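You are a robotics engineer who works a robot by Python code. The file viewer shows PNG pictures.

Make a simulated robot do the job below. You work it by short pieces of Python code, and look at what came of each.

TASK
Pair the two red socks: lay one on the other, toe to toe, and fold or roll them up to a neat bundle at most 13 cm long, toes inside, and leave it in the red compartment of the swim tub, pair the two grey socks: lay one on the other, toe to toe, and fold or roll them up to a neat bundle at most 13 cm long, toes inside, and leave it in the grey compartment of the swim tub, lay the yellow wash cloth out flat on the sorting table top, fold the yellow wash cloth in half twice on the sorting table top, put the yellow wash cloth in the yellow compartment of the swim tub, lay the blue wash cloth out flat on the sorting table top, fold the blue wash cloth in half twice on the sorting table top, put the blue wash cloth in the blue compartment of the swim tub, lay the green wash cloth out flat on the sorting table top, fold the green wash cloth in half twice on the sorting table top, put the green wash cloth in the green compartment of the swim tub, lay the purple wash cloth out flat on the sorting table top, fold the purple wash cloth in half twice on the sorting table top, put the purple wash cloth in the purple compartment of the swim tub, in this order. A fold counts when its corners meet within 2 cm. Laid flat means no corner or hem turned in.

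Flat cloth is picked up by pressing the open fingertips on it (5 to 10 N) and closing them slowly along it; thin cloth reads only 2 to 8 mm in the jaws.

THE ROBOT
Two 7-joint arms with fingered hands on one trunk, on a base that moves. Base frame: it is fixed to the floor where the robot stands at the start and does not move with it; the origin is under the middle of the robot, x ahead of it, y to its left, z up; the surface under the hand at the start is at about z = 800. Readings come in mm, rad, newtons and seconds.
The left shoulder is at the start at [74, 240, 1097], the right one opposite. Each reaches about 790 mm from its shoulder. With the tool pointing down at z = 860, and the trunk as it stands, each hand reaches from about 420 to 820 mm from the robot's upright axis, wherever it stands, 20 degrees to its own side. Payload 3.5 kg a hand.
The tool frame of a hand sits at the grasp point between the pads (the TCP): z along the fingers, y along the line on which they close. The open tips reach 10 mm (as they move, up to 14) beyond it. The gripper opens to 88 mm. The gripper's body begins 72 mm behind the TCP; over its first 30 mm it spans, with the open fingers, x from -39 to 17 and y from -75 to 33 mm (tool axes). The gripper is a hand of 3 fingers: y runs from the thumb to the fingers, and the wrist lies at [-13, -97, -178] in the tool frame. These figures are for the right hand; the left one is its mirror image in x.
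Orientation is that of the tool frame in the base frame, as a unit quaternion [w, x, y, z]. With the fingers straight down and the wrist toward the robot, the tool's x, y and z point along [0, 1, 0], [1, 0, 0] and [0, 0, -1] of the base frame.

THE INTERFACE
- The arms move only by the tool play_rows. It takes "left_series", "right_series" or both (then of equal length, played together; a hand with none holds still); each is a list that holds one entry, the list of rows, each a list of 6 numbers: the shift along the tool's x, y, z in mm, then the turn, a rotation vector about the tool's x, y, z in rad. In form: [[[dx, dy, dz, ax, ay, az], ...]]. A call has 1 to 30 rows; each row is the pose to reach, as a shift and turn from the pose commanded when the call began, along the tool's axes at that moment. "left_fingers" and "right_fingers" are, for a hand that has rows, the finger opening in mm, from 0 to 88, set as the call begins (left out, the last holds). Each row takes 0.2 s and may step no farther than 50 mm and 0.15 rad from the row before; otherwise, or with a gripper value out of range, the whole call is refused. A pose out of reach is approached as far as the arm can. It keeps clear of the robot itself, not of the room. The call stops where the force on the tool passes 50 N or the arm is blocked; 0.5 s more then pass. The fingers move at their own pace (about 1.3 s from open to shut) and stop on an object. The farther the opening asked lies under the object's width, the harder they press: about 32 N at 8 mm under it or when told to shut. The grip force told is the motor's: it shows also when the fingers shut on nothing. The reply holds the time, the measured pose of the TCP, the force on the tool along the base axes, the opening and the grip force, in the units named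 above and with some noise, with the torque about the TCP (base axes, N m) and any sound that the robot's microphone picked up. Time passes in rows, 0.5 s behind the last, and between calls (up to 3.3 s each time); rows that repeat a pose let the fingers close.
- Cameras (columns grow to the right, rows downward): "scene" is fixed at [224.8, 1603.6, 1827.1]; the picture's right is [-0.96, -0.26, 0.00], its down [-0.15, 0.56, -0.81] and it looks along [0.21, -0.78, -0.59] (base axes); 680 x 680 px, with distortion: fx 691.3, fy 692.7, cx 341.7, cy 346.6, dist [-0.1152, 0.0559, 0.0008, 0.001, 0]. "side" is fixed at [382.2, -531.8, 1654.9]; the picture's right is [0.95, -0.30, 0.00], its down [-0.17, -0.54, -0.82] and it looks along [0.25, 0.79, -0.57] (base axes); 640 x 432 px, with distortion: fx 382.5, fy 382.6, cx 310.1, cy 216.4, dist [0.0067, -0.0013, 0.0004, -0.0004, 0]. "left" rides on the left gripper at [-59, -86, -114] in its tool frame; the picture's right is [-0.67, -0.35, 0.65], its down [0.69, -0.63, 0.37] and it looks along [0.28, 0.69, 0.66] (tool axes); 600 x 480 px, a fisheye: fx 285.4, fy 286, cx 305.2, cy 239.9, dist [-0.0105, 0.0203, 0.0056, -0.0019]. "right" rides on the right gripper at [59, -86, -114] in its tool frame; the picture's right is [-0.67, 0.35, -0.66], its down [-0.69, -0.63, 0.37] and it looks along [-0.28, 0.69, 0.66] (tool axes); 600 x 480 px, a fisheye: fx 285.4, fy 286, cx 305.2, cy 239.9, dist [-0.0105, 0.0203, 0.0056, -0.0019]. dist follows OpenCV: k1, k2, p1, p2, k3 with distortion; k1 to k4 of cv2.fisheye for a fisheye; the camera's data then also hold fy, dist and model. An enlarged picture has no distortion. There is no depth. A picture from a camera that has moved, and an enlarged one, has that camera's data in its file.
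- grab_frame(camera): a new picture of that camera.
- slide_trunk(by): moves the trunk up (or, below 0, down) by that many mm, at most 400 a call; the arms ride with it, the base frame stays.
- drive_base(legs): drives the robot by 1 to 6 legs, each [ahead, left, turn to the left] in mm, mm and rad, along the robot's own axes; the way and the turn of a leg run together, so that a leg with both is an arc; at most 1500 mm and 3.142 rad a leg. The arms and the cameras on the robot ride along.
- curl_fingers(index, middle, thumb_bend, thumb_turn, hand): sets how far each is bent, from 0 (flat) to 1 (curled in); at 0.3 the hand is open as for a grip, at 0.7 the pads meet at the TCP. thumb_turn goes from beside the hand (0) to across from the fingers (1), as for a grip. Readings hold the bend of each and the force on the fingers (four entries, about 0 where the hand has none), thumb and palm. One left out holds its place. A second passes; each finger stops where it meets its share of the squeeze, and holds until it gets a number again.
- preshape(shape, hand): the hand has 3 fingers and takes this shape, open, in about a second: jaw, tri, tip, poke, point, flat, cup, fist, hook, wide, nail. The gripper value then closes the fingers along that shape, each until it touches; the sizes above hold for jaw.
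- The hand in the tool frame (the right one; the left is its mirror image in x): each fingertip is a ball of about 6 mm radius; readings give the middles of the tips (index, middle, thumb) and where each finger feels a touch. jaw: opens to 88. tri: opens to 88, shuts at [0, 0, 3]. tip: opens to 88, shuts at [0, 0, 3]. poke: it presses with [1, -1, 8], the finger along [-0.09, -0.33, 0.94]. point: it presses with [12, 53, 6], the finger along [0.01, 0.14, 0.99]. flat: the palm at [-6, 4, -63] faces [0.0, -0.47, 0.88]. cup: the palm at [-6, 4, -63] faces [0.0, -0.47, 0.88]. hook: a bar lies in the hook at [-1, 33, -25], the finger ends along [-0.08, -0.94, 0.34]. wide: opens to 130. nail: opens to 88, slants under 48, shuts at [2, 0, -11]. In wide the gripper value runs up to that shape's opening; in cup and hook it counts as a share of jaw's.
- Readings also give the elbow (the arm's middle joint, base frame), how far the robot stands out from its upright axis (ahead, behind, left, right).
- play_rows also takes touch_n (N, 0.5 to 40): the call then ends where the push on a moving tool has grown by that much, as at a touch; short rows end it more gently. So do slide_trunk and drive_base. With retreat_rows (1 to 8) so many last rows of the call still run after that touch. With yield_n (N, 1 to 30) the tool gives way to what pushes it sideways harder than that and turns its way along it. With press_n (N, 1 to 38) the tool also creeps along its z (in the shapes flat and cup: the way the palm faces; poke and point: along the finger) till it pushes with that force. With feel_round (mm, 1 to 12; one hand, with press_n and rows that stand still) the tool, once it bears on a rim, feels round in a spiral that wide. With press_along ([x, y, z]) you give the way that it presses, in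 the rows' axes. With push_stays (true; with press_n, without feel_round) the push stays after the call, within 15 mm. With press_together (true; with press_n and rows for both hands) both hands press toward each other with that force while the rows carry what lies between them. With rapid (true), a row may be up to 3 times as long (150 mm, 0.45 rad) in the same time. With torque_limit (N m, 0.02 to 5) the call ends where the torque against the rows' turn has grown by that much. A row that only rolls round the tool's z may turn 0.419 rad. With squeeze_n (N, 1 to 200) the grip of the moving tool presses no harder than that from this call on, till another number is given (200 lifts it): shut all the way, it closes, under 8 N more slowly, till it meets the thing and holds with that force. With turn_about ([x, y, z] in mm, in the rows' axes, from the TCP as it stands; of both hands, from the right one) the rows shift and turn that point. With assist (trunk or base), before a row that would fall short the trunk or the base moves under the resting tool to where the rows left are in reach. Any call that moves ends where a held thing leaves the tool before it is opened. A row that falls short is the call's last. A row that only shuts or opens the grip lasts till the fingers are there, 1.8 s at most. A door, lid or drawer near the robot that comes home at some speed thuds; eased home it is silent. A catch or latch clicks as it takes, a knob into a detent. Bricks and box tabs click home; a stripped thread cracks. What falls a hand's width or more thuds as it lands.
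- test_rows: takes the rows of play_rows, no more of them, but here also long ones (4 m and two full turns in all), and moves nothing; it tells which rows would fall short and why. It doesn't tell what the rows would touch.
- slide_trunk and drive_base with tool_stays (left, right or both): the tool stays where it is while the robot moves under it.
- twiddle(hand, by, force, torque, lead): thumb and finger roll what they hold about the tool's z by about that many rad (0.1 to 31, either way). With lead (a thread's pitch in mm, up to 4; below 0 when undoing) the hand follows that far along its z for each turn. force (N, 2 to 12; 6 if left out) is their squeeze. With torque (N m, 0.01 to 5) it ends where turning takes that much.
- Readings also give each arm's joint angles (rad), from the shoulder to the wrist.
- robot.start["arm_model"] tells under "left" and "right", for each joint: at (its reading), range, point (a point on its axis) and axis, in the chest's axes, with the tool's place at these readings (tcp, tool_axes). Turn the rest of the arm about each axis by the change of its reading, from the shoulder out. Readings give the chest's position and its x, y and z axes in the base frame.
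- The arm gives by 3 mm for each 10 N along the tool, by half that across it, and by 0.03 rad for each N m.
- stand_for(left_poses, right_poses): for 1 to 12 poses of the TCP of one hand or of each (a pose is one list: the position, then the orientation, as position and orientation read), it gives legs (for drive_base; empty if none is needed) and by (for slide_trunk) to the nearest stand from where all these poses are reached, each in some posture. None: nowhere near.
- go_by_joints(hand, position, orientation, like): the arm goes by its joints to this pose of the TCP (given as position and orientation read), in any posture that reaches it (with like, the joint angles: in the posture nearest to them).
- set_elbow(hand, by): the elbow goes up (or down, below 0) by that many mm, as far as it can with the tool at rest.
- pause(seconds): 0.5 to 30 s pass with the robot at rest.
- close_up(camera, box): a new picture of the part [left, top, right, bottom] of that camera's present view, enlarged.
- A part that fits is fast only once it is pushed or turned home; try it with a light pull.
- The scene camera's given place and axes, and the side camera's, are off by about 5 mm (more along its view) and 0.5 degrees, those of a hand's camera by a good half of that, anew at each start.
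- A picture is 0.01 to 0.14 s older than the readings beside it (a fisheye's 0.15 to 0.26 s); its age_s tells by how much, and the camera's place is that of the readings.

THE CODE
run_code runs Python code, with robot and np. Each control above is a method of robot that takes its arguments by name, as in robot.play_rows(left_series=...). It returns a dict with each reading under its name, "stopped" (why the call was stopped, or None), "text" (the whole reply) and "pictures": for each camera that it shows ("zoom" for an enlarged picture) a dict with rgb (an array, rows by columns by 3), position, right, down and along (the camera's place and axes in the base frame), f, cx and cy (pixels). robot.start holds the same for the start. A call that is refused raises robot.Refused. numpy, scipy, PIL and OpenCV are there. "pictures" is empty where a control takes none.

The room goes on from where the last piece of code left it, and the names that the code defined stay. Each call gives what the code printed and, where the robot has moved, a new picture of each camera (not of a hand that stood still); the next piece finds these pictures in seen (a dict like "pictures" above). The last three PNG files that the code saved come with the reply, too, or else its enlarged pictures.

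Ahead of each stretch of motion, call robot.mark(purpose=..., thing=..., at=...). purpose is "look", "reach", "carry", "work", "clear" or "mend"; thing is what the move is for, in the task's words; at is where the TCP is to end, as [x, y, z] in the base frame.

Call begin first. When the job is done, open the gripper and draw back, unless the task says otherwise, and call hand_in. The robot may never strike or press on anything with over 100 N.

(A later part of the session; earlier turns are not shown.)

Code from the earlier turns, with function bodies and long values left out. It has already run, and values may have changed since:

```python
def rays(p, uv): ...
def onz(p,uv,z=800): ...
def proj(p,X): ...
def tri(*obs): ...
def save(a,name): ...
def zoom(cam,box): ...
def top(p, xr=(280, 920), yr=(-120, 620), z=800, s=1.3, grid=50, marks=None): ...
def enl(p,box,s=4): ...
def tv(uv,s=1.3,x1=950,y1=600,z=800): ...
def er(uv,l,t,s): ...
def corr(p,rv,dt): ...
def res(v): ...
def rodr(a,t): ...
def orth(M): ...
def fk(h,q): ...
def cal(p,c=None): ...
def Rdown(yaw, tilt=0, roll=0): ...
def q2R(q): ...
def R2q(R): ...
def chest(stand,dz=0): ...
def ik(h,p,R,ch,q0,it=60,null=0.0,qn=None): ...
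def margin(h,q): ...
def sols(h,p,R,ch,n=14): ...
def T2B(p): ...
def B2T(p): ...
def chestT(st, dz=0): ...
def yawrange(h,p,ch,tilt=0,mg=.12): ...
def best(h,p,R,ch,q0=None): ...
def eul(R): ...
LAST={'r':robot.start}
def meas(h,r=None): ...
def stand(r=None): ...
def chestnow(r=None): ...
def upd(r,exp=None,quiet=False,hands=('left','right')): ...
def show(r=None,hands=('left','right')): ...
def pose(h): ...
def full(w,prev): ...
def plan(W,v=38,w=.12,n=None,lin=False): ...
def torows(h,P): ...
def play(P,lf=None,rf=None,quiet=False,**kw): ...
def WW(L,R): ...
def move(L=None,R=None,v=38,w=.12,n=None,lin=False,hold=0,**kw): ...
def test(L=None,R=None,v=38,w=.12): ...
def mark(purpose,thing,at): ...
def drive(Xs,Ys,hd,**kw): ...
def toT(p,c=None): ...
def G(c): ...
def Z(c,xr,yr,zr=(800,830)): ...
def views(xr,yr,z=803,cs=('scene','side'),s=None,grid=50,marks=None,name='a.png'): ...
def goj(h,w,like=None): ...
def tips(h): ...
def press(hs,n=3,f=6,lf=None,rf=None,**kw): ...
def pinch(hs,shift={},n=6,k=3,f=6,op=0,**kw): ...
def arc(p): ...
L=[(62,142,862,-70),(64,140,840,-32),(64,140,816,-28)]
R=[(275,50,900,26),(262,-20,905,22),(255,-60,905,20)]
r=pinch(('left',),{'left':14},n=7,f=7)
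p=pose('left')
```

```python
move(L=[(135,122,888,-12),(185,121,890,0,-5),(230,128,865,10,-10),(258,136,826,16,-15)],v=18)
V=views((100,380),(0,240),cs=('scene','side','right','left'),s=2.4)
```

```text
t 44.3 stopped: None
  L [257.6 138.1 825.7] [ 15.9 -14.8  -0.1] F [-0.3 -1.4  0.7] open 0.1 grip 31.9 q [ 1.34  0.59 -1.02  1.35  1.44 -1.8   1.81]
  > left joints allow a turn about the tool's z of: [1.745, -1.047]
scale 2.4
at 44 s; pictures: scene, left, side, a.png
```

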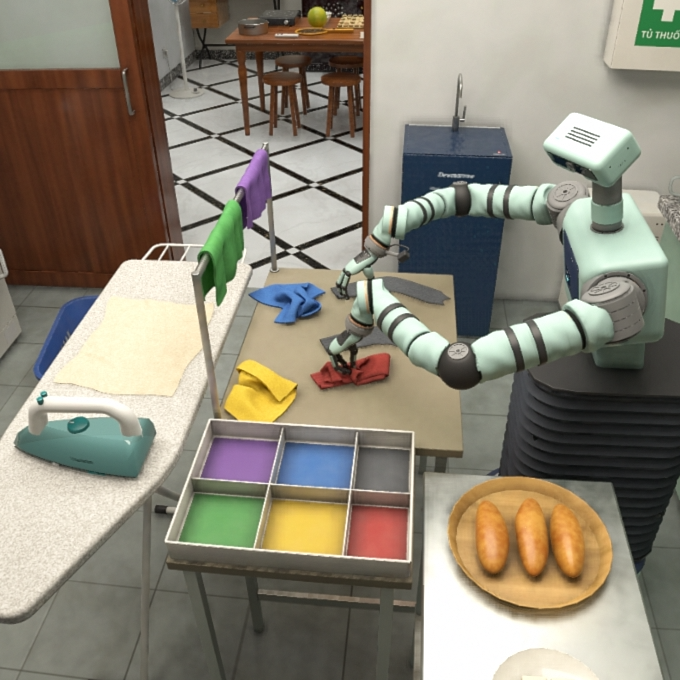

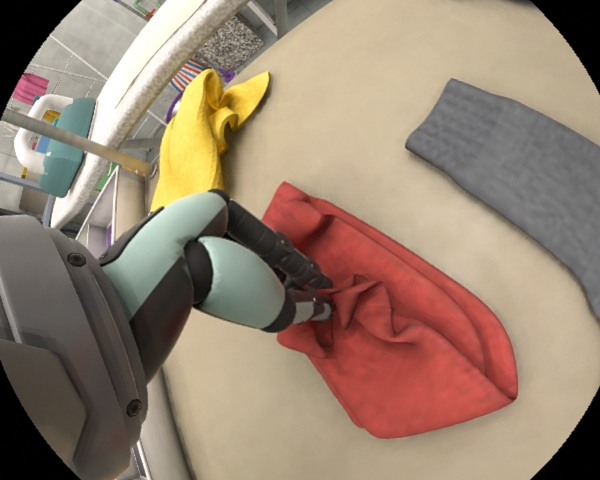

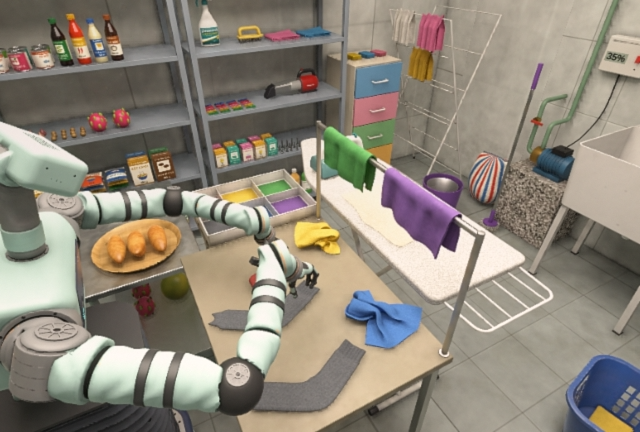

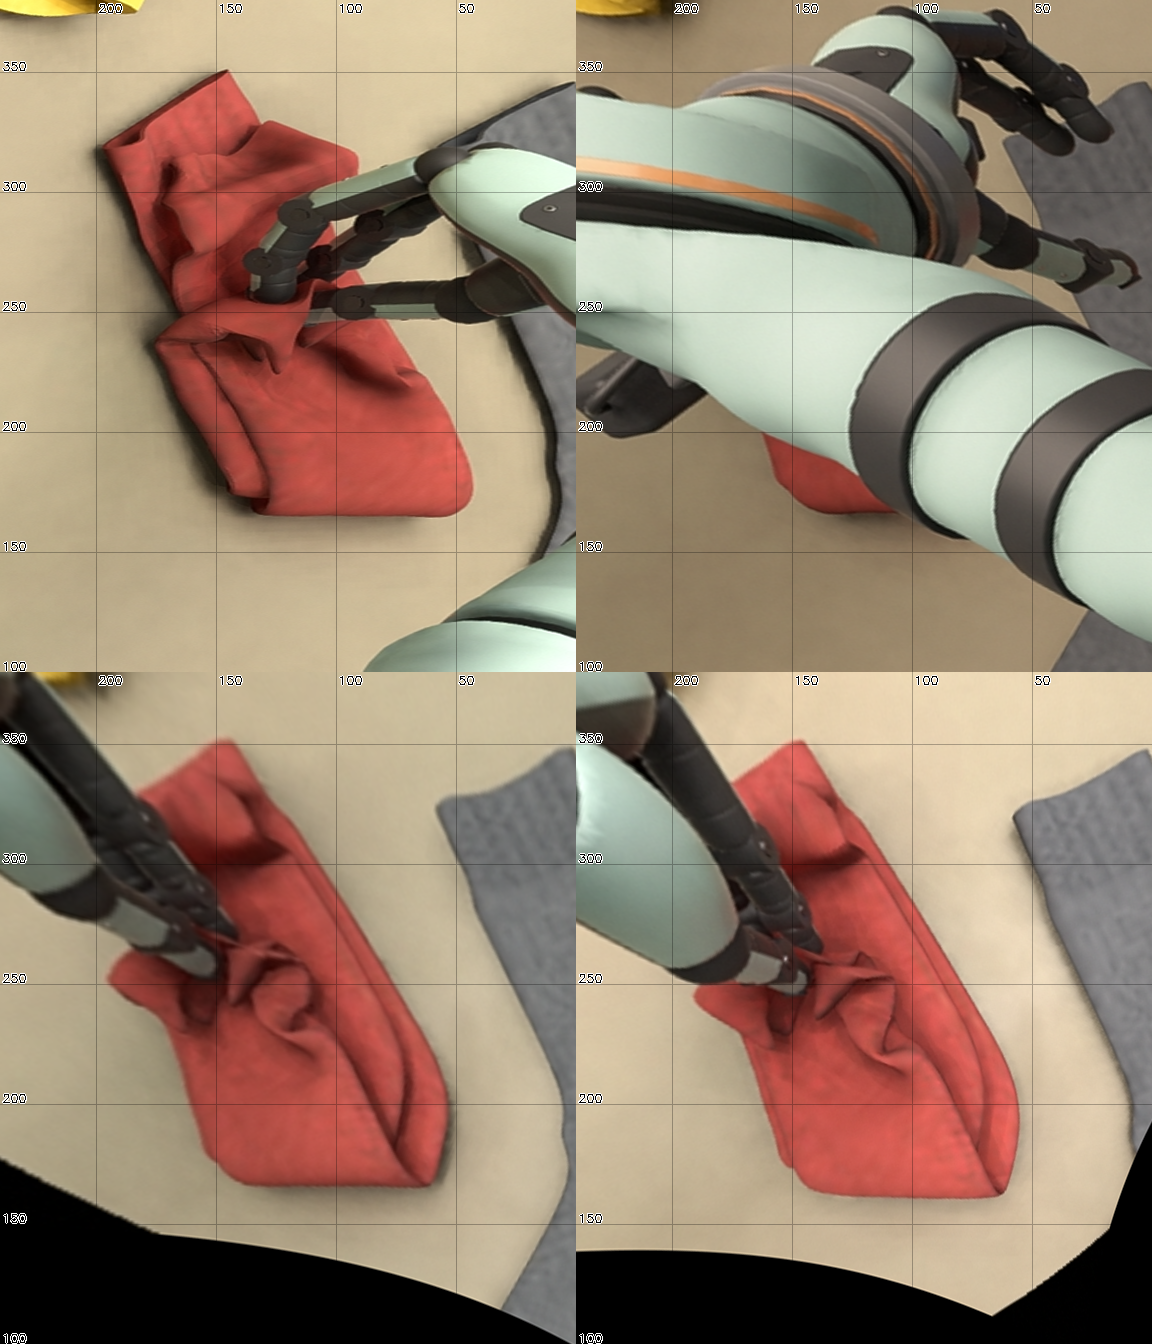

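```python
mark('clear','red socks',(270,140,865))
move(L=[(258,137,827)],n=2,lf=30,quiet=True)
mark('reach','cuffs of the red socks',(312,157,814))
move(L=[(260,138,845,16,-12),(285,148,868,22,-5),(310,156,855,26,0)],lf=44,v=20)
V=views((130,380),(20,240),cs=('scene','left'),s=2.8,z=808)
```

```text
t 47.4 stopped: None
  L [310.6 155.7 854.2] [25.8  0.   0.2] F [ 0.  -0.4  0.6] open 41.9 grip 0.0 q [ 1.41  0.56 -1.07  1.29  1.22 -1.81  2.  ]
  > left joints allow a turn about the tool's z of: [1.92, -0.873]
scale 2.8
at 48 s; pictures: scene, left, side, a.png
```

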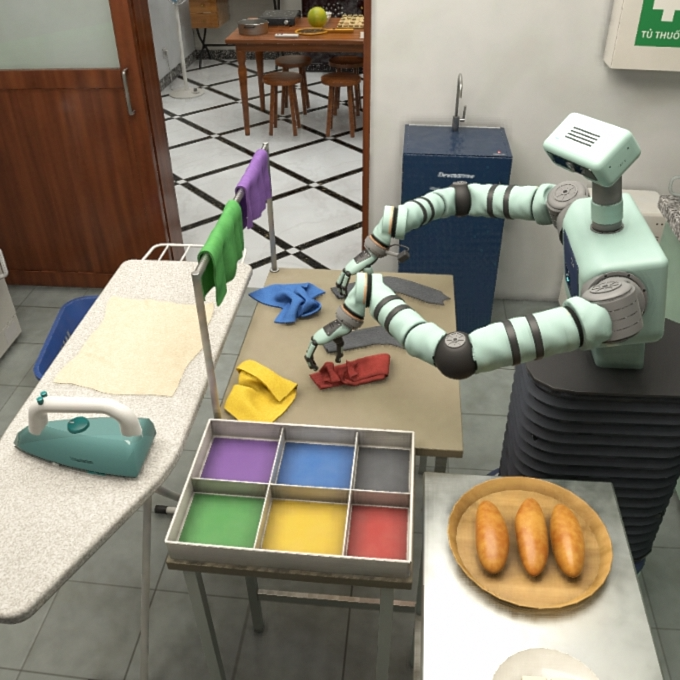

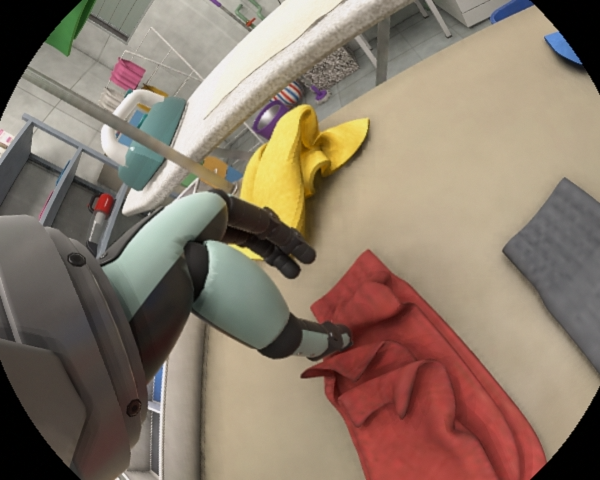

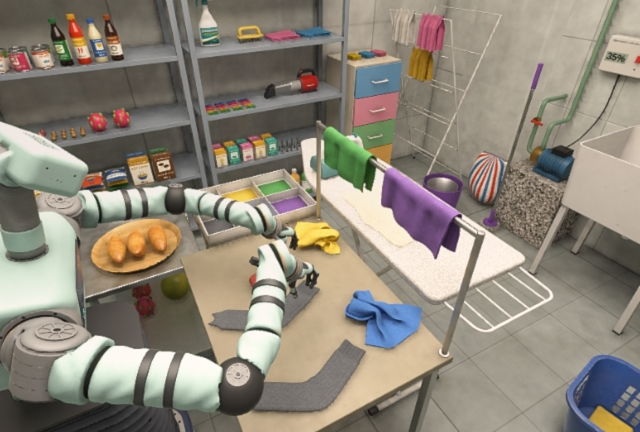

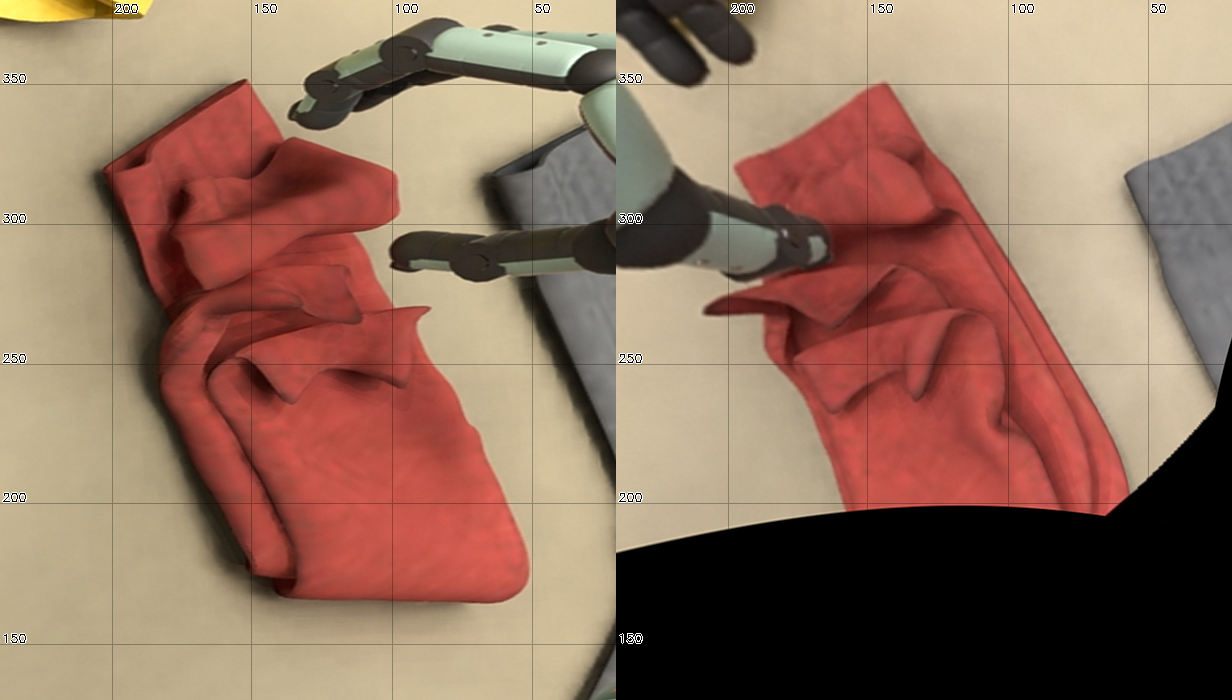

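```python
move(L=[(315,159,835,26),(315,159,815,26)],lf=33,v=14,quiet=True)
r=press(('left',),n=5,f=7)
r=pinch(('left',),{'left':-11},n=6,f=7)
mark('work','red socks, fold cuffs over the toes',(212,110,835))
p=pose('left')
move(L=[(p[0]-3,p[1]-1,835,26),(p[0]-18,p[1]-8,862,25,5)],v=16)
za=Z('scene',(150,350),(60,200),(800,900))
```

```text
t 50.4 stopped: None
  L [314.3 159.8 813.6] [25.9 -0.3 -0. ] F [-0.2 -0.1  6.9] open 32.7 grip 0.0 q [ 1.36  0.53 -1.1   1.2   1.12 -1.69  1.94]
  > left joints allow a turn about the tool's z of: [1.92, -0.698]
t 52.0 stopped: None
  L [304.9 154.3 816.1] [25.8 -0.   0. ] F [ 0.4 -0.5  8.8] open 0.0 grip 28.2 q [ 1.35  0.53 -1.09  1.26  1.13 -1.73  1.99]
  > left joints allow a turn about the tool's z of: [1.92, -0.873]
t 53.8 stopped: None
  L [287.  147.7 860.8] [24.8  5.   0.1] F [ 1.2  0.5 -0.8] open 0.0 grip 31.6 q [ 1.37  0.59 -1.07  1.47  1.17 -1.93  2.14]
  > left joints allow a turn about the tool's z of: [2.269, -1.222]
at 54 s; pictures: scene, left, side, 073_zoom.png
```

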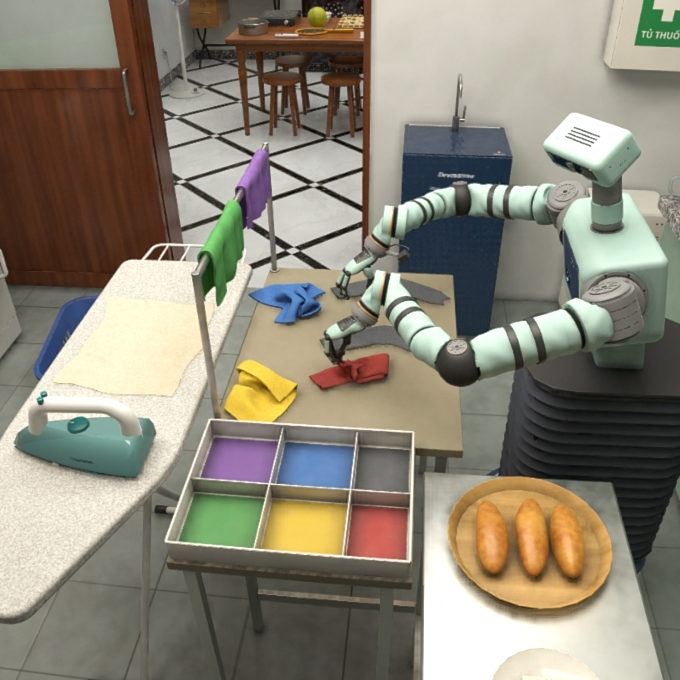

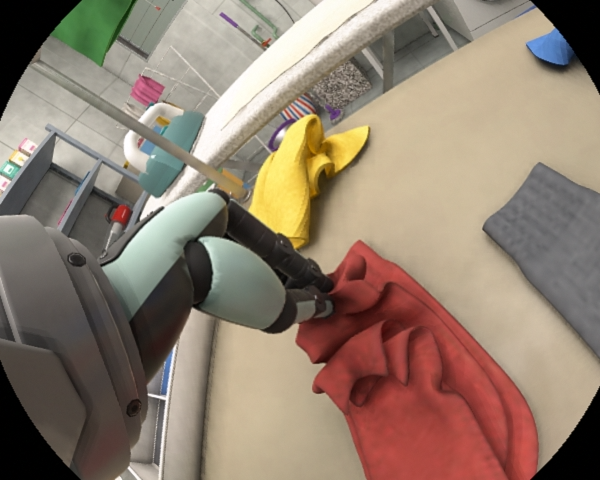

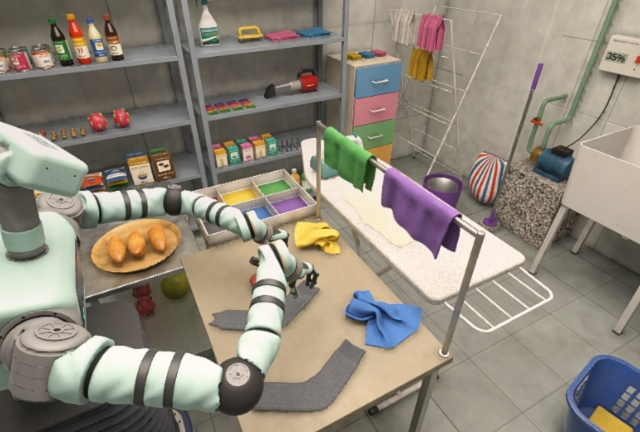

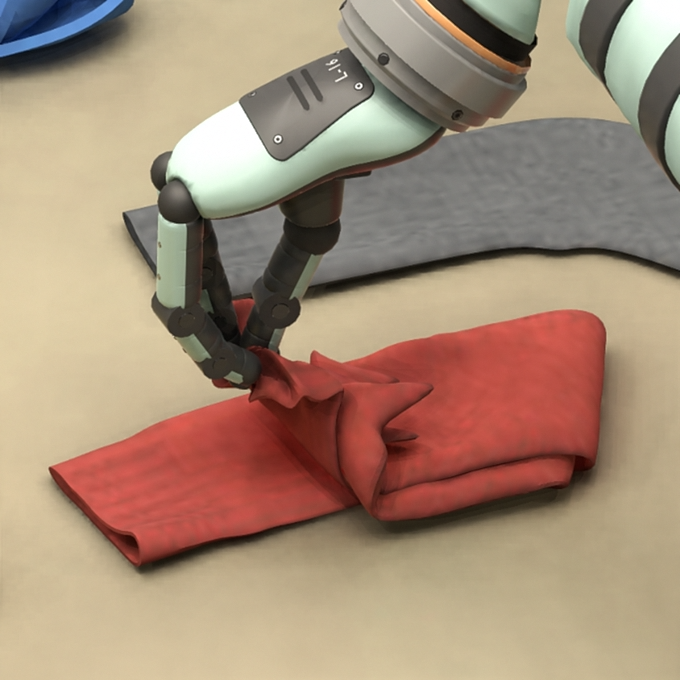

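```python
move(L=[(255,133,868,23,12),(225,120,855,22,18),(205,112,834,22,22)],v=16)
V=views((130,380),(20,240),cs=('scene','left'),s=2.8,z=808)
za=Z('scene',(150,350),(60,200),(800,900));save(za['rgb'],'b.png')
```

```text
t 55.7 stopped: None
  L [206.4 110.6 831.3] [22.  22.   0.1] F [ 0.9 -0.3  0.7] open 0.0 grip 31.8 q [ 1.23  0.52 -1.24  1.81  0.96 -2.31  2.58]
  > left joints allow a turn about the tool's z of: [1.745, -1.047]
scale 2.8
at 56 s; pictures: scene, left, side, a.png, b.png
```

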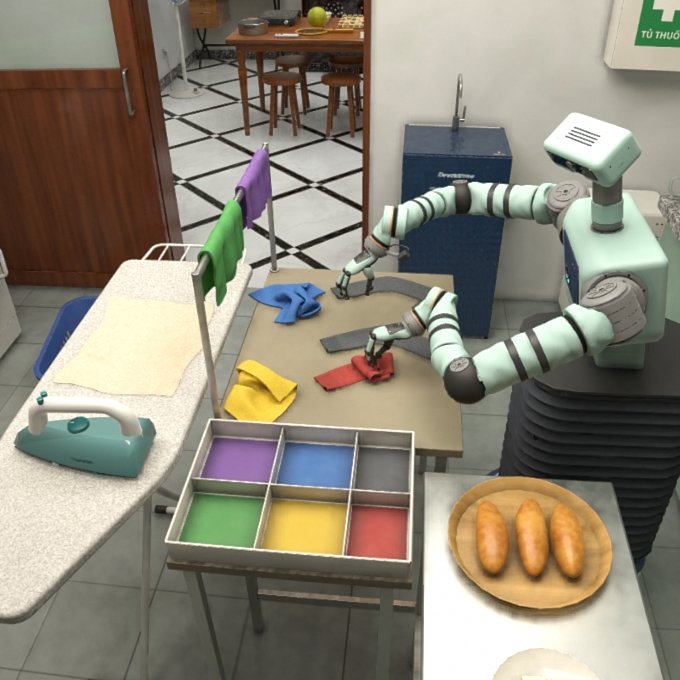

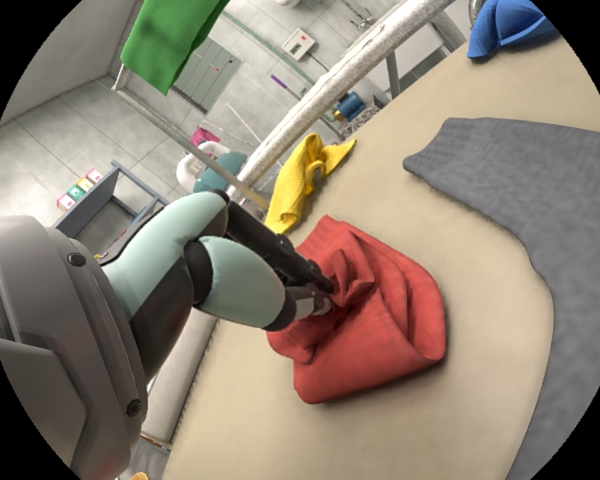

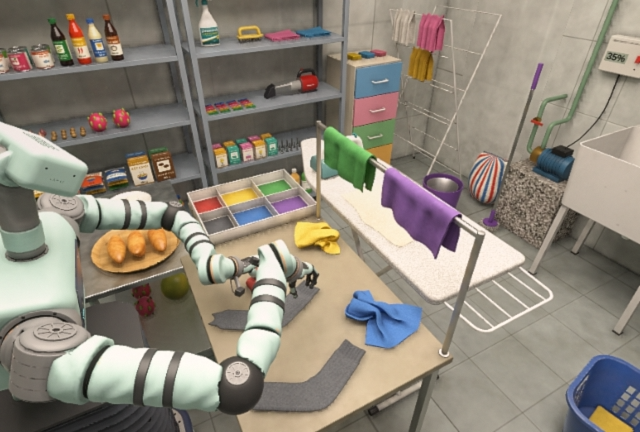

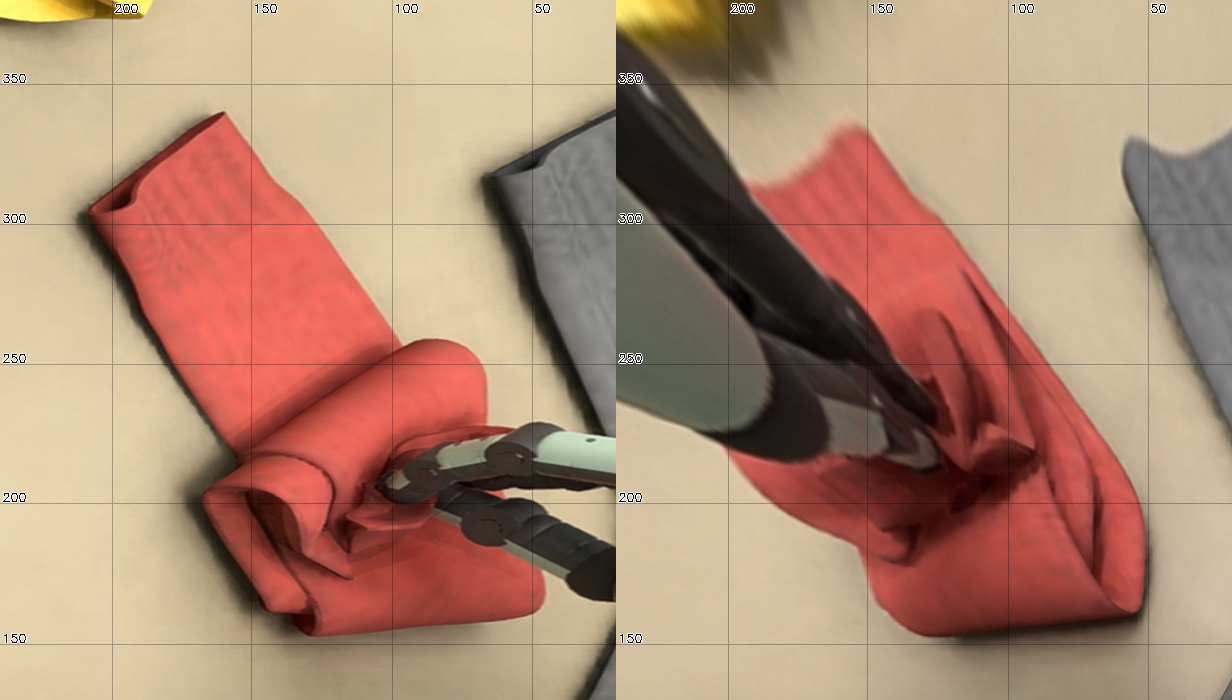

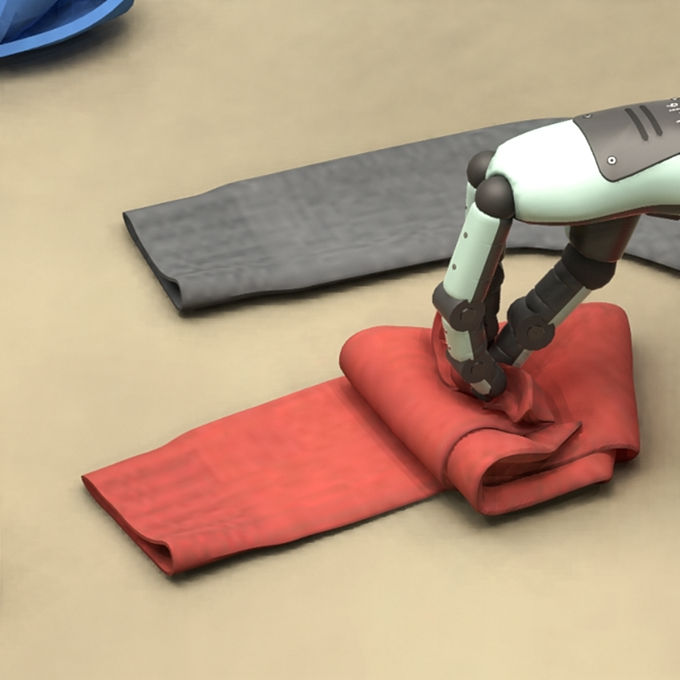

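```python
mark('clear','red socks',(215,115,865))
move(L=[(205,111,833)],n=2,lf=24,quiet=True)
mark('reach','lower cuff of the red socks',(306,173,812))
move(L=[(204,111,855,22,18),(245,135,872,28,8),(295,166,855,34,0),(305,173,832,35,0)],lf=24,v=24)
V=views((130,380),(20,240),cs=('scene','left'),s=2.8,z=803,marks=tips('left'))
za=Z('scene',(150,350),(60,200),(800,900));save(za['rgb'],'b.png')
```

```text
t 59.4 stopped: None
  L [304.3 172.7 827.5] [35.2 -0.2  0.2] F [-0.7  0.1  0.6] open 25.6 grip 0.1 q [ 1.32  0.52 -0.99  1.26  1.16 -1.93  2.14]
  > left joints allow a turn about the tool's z of: [2.094, -0.873]
scale 2.8
at 59 s; pictures: scene, left, side, a.png, b.png
```

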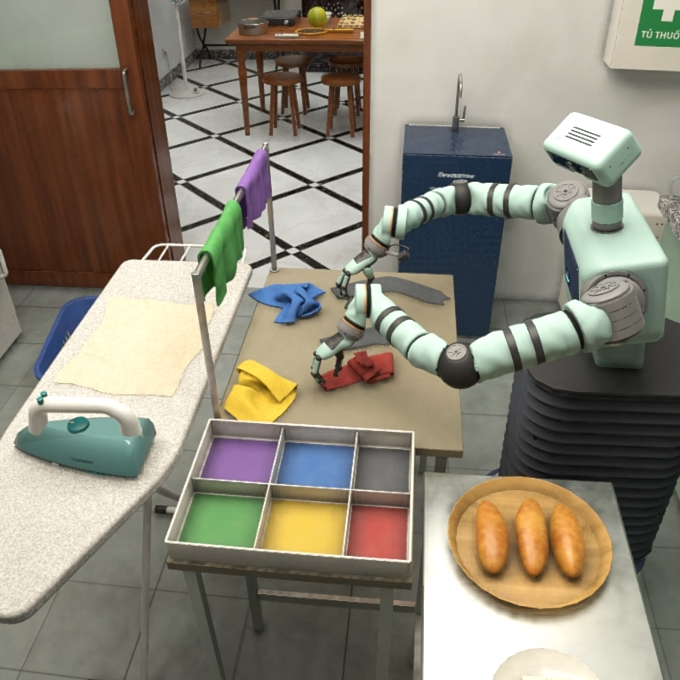

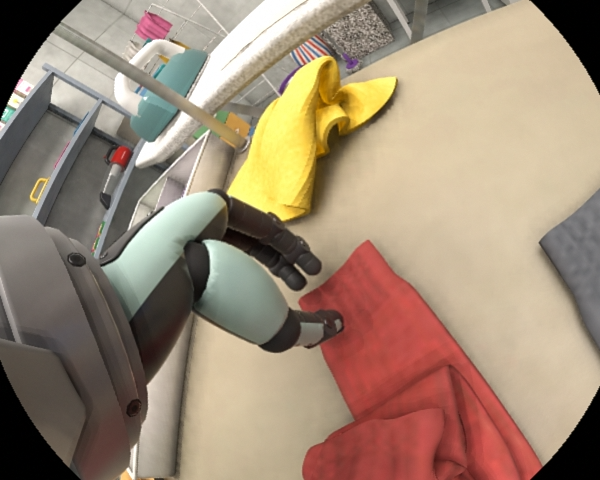

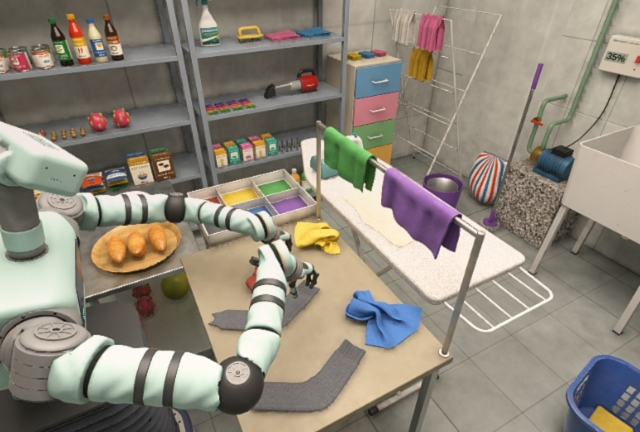

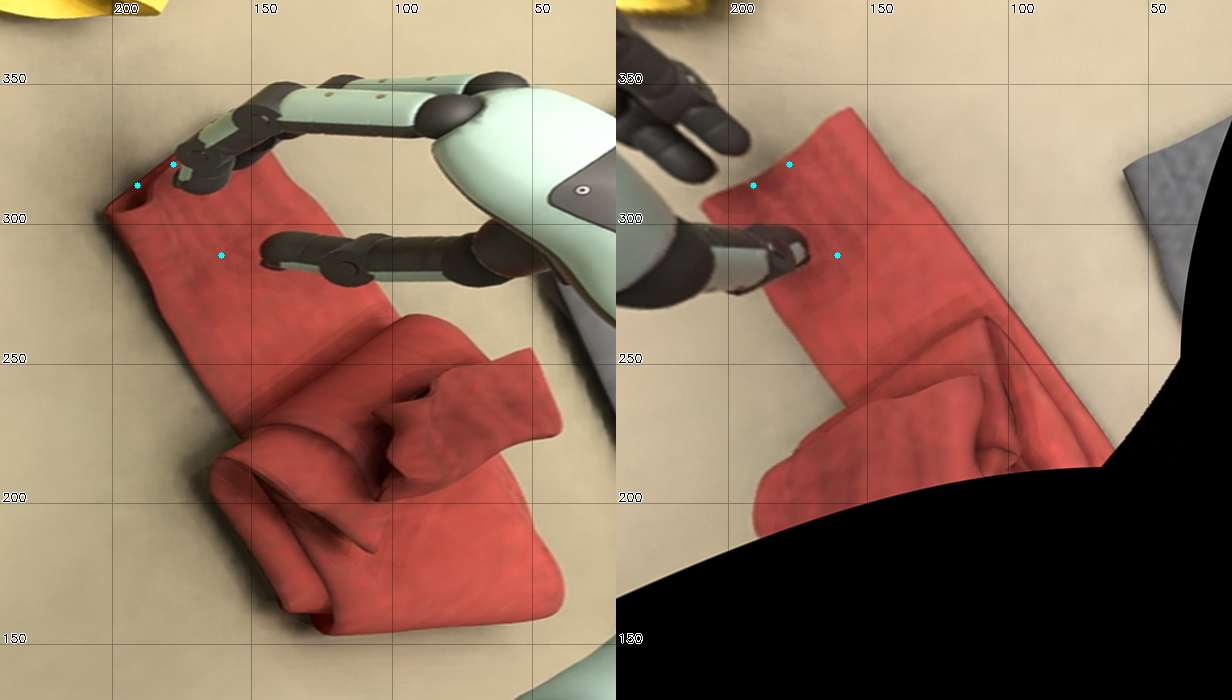

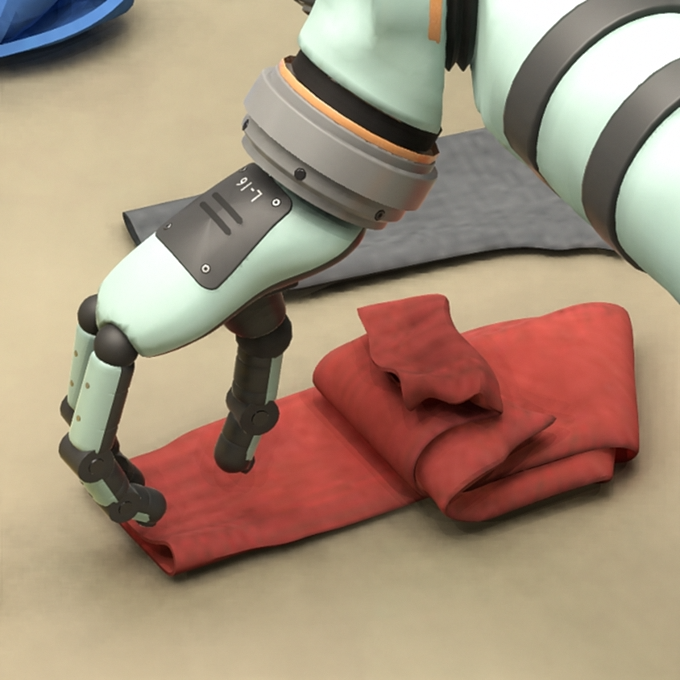

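```python
move(L=[(305,173,813)],v=12,quiet=True)
r=press(('left',),n=4,f=7)
r=pinch(('left',),{'left':-8},n=6,k=2,f=7)
mark('work','red socks, wrap the lower cuff over',(205,120,835))
p=pose('left')
move(L=[(p[0]-4,p[1]-3,835,35),(p[0]-25,p[1]-15,866,33,0)],v=16)
za=Z('scene',(150,350),(60,200),(800,900))
```

```text
t 61.4 stopped: None
  L [303.1 173.1 810.4] [35.2 -0.   0.1] F [0.4 1.4 7.3] open 26.2 grip 0.0 q [ 1.3   0.5  -1.01  1.22  1.12 -1.87  2.12]
  > left joints allow a turn about the tool's z of: [2.094, -0.873]
t 63.1 stopped: None
  L [296.3 169.9 811.4] [35.2 -0.   0.1] F [ 0.3 -0.7  6.6] open 0.0 grip 31.8 q [ 1.29  0.5  -1.01  1.26  1.13 -1.91  2.15]
  > left joints allow a turn about the tool's z of: [2.094, -0.873]
t 64.9 stopped: None
  L [273.5 155.7 863.2] [33.2 -0.   0.1] F [ 0.7 -1.4  0. ] open 0.0 grip 32.3 q [ 1.31  0.55 -0.94  1.45  1.29 -2.15  2.28]
  > left joints allow a turn about the tool's z of: [2.443, -0.524]
at 65 s; pictures: scene, left, side, 090_zoom.png
```

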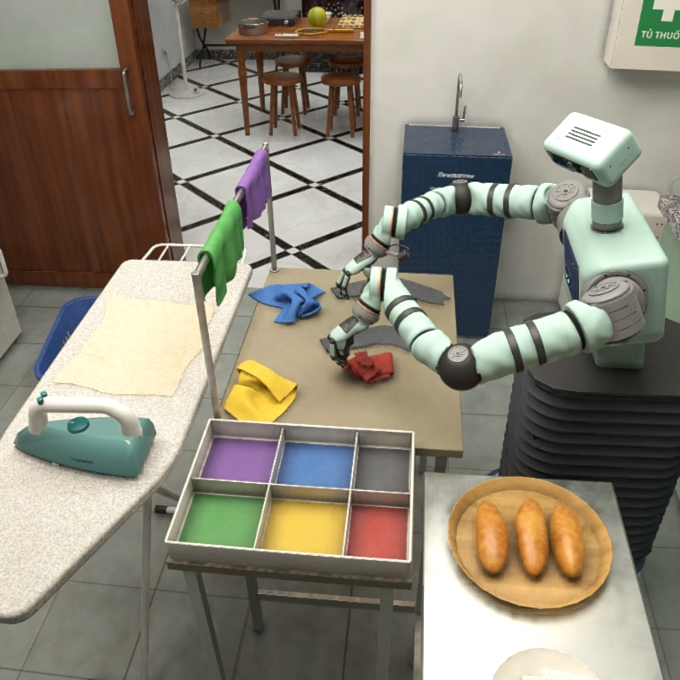

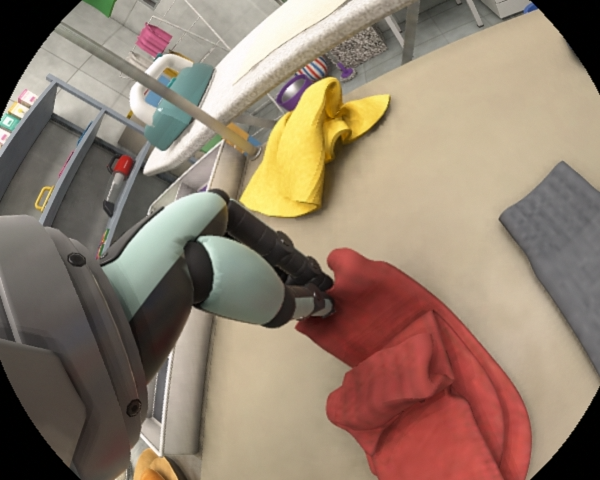

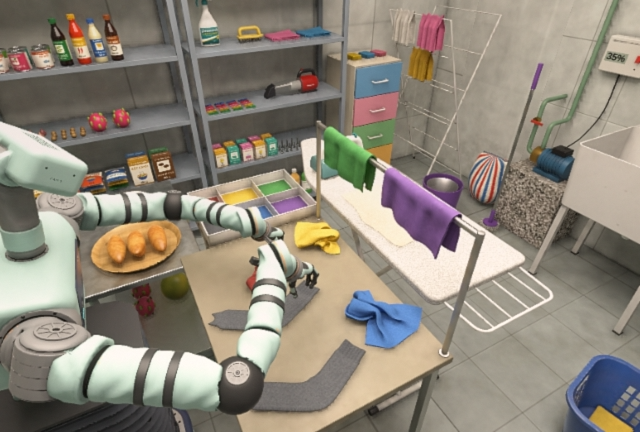

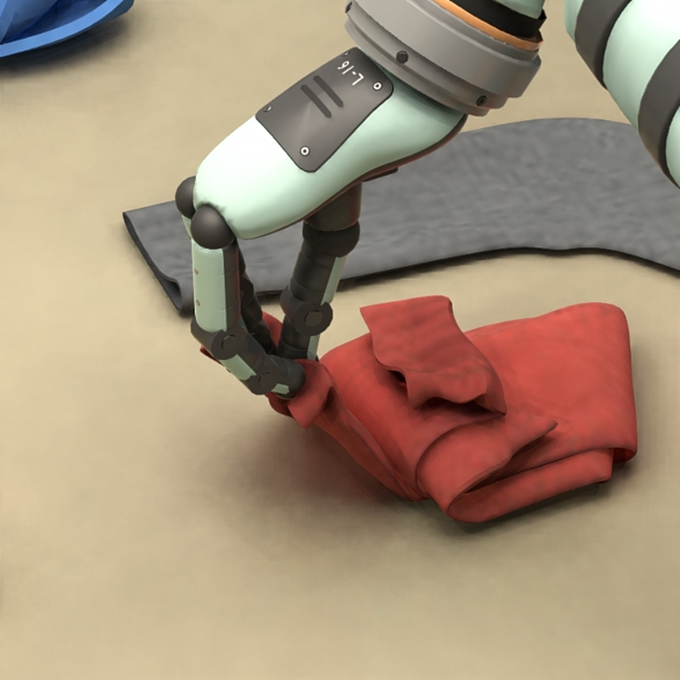

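```python
move(L=[(243,141,882,30,0),(210,127,878,26,3),(188,118,860,22,6),(180,115,842,20,8)],v=14)
V=views((100,320),(10,220),cs=('scene','left'),s=3,z=815)
za=Z('scene',(120,300),(60,200),(800,900));save(za['rgb'],'b.png')
```

```text
t 67.3 stopped: None
  L [177.7 113.  843.3] [20.1  8.  -0. ] F [-0.1  0.   1.3] open 0.0 grip 32.4 q [ 1.2   0.57 -1.09  1.9   1.23 -2.33  2.51]
  > left joints allow a turn about the tool's z of: [4.538, -0.175]
scale 3
at 67 s; pictures: scene, left, side, a.png, b.png
```

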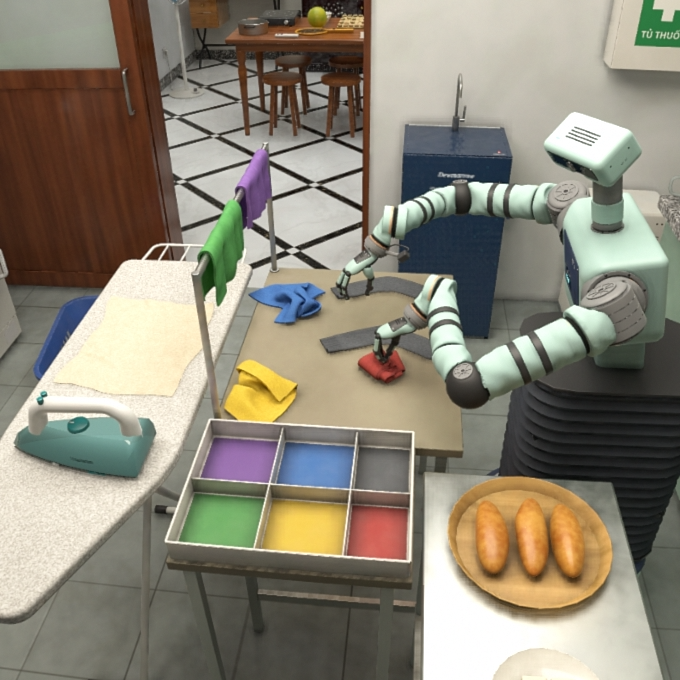

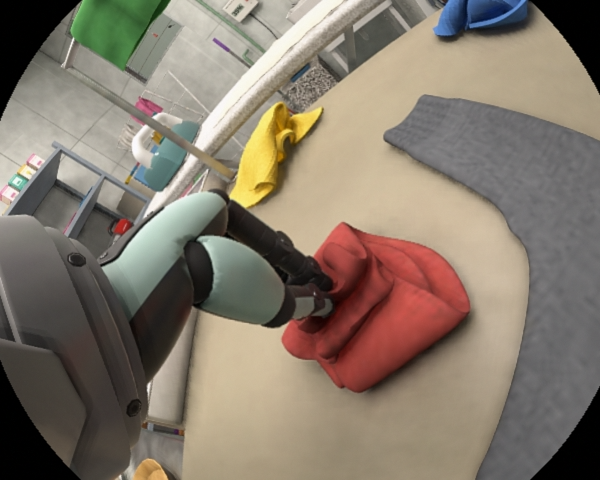

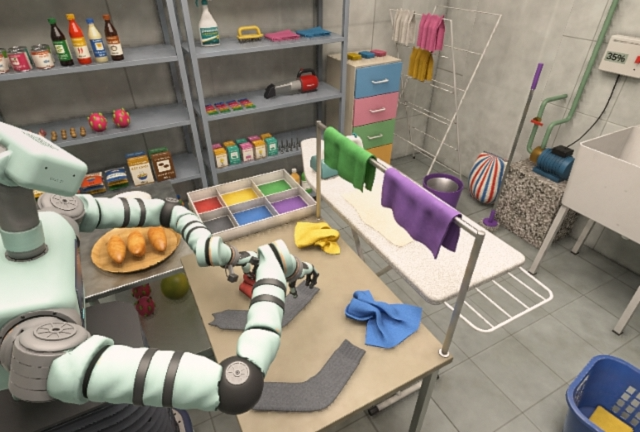

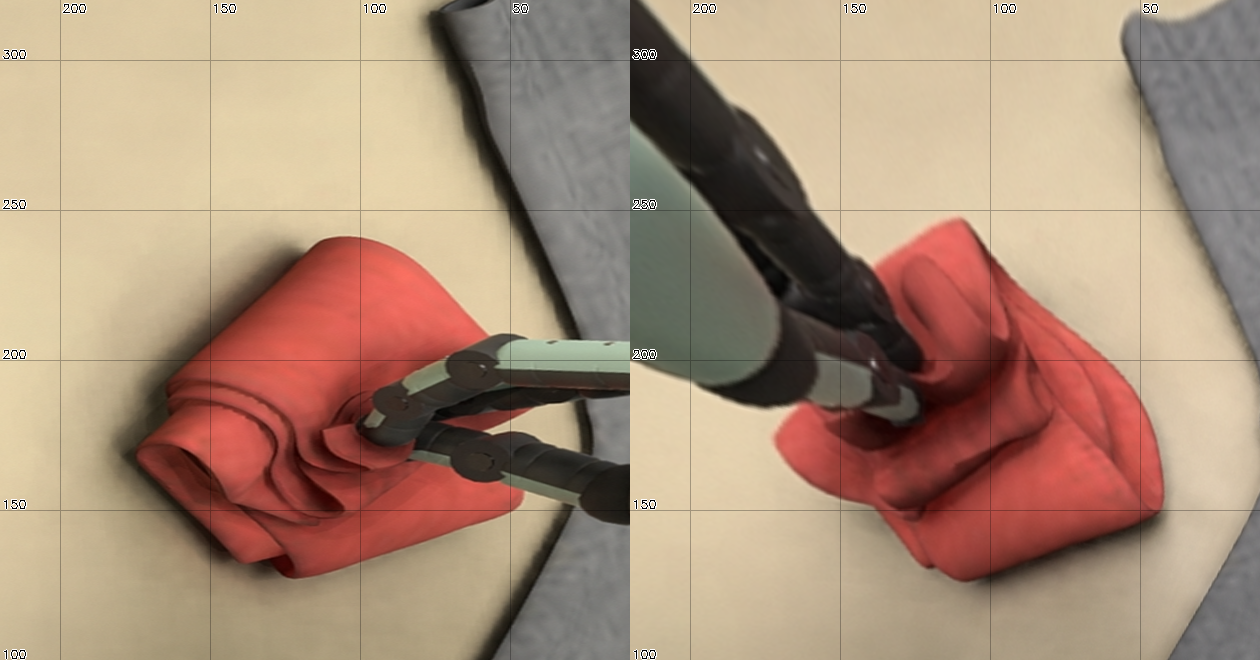

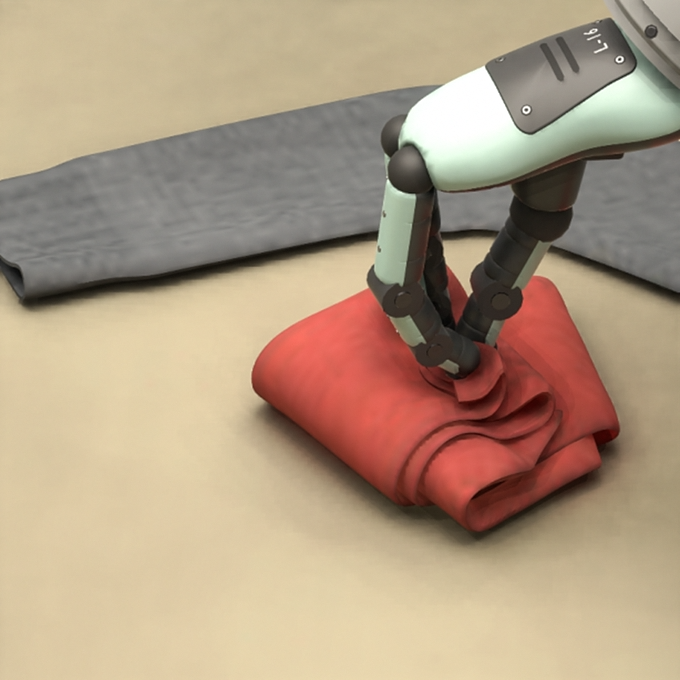

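```python
move(L=[(173,123,840,20,4),(171,126,830,20,0)],v=10,quiet=True)
r=press(('left',),n=8,f=8)
mark('clear','red socks',(165,120,880))
p=pose('left')
move(L=[(p[0],p[1],p[2]+8)],n=3,lf=22,quiet=True)
move(L=[(p[0]-4,p[1]-2,p[2]+35,15),(165,120,890,0)],v=20,lf=30)
V=views((100,320),(10,220),cs=('scene','left'),s=3,z=815)
za=Z('scene',(120,300),(60,200),(800,900));save(za['rgb'],'b.png')
```

```text
t 70.2 stopped: None
  L [171.7 125.7 828.1] [20.   0.3 -0.3] F [ 0.3 -0.9  7.2] open 0.0 grip 32.4 q [ 1.18  0.62 -1.05  1.89  1.29 -2.22  2.42]
  > left joints allow a turn about the tool's z of: [5.76, -0.349]
t 73.2 stopped: None
  L [166.3 121.9 890.2] [-0.2  0.   0.2] F [-0.5 -0.3 -0.2] open 30.8 grip 0.1 q [ 1.22  0.73 -0.93  2.02  1.35 -2.07  2.  ]
  > left joints allow a turn about the tool's z of: [2.793, -0.524]
scale 3
at 73 s; pictures: scene, left, side, a.png, b.png
```

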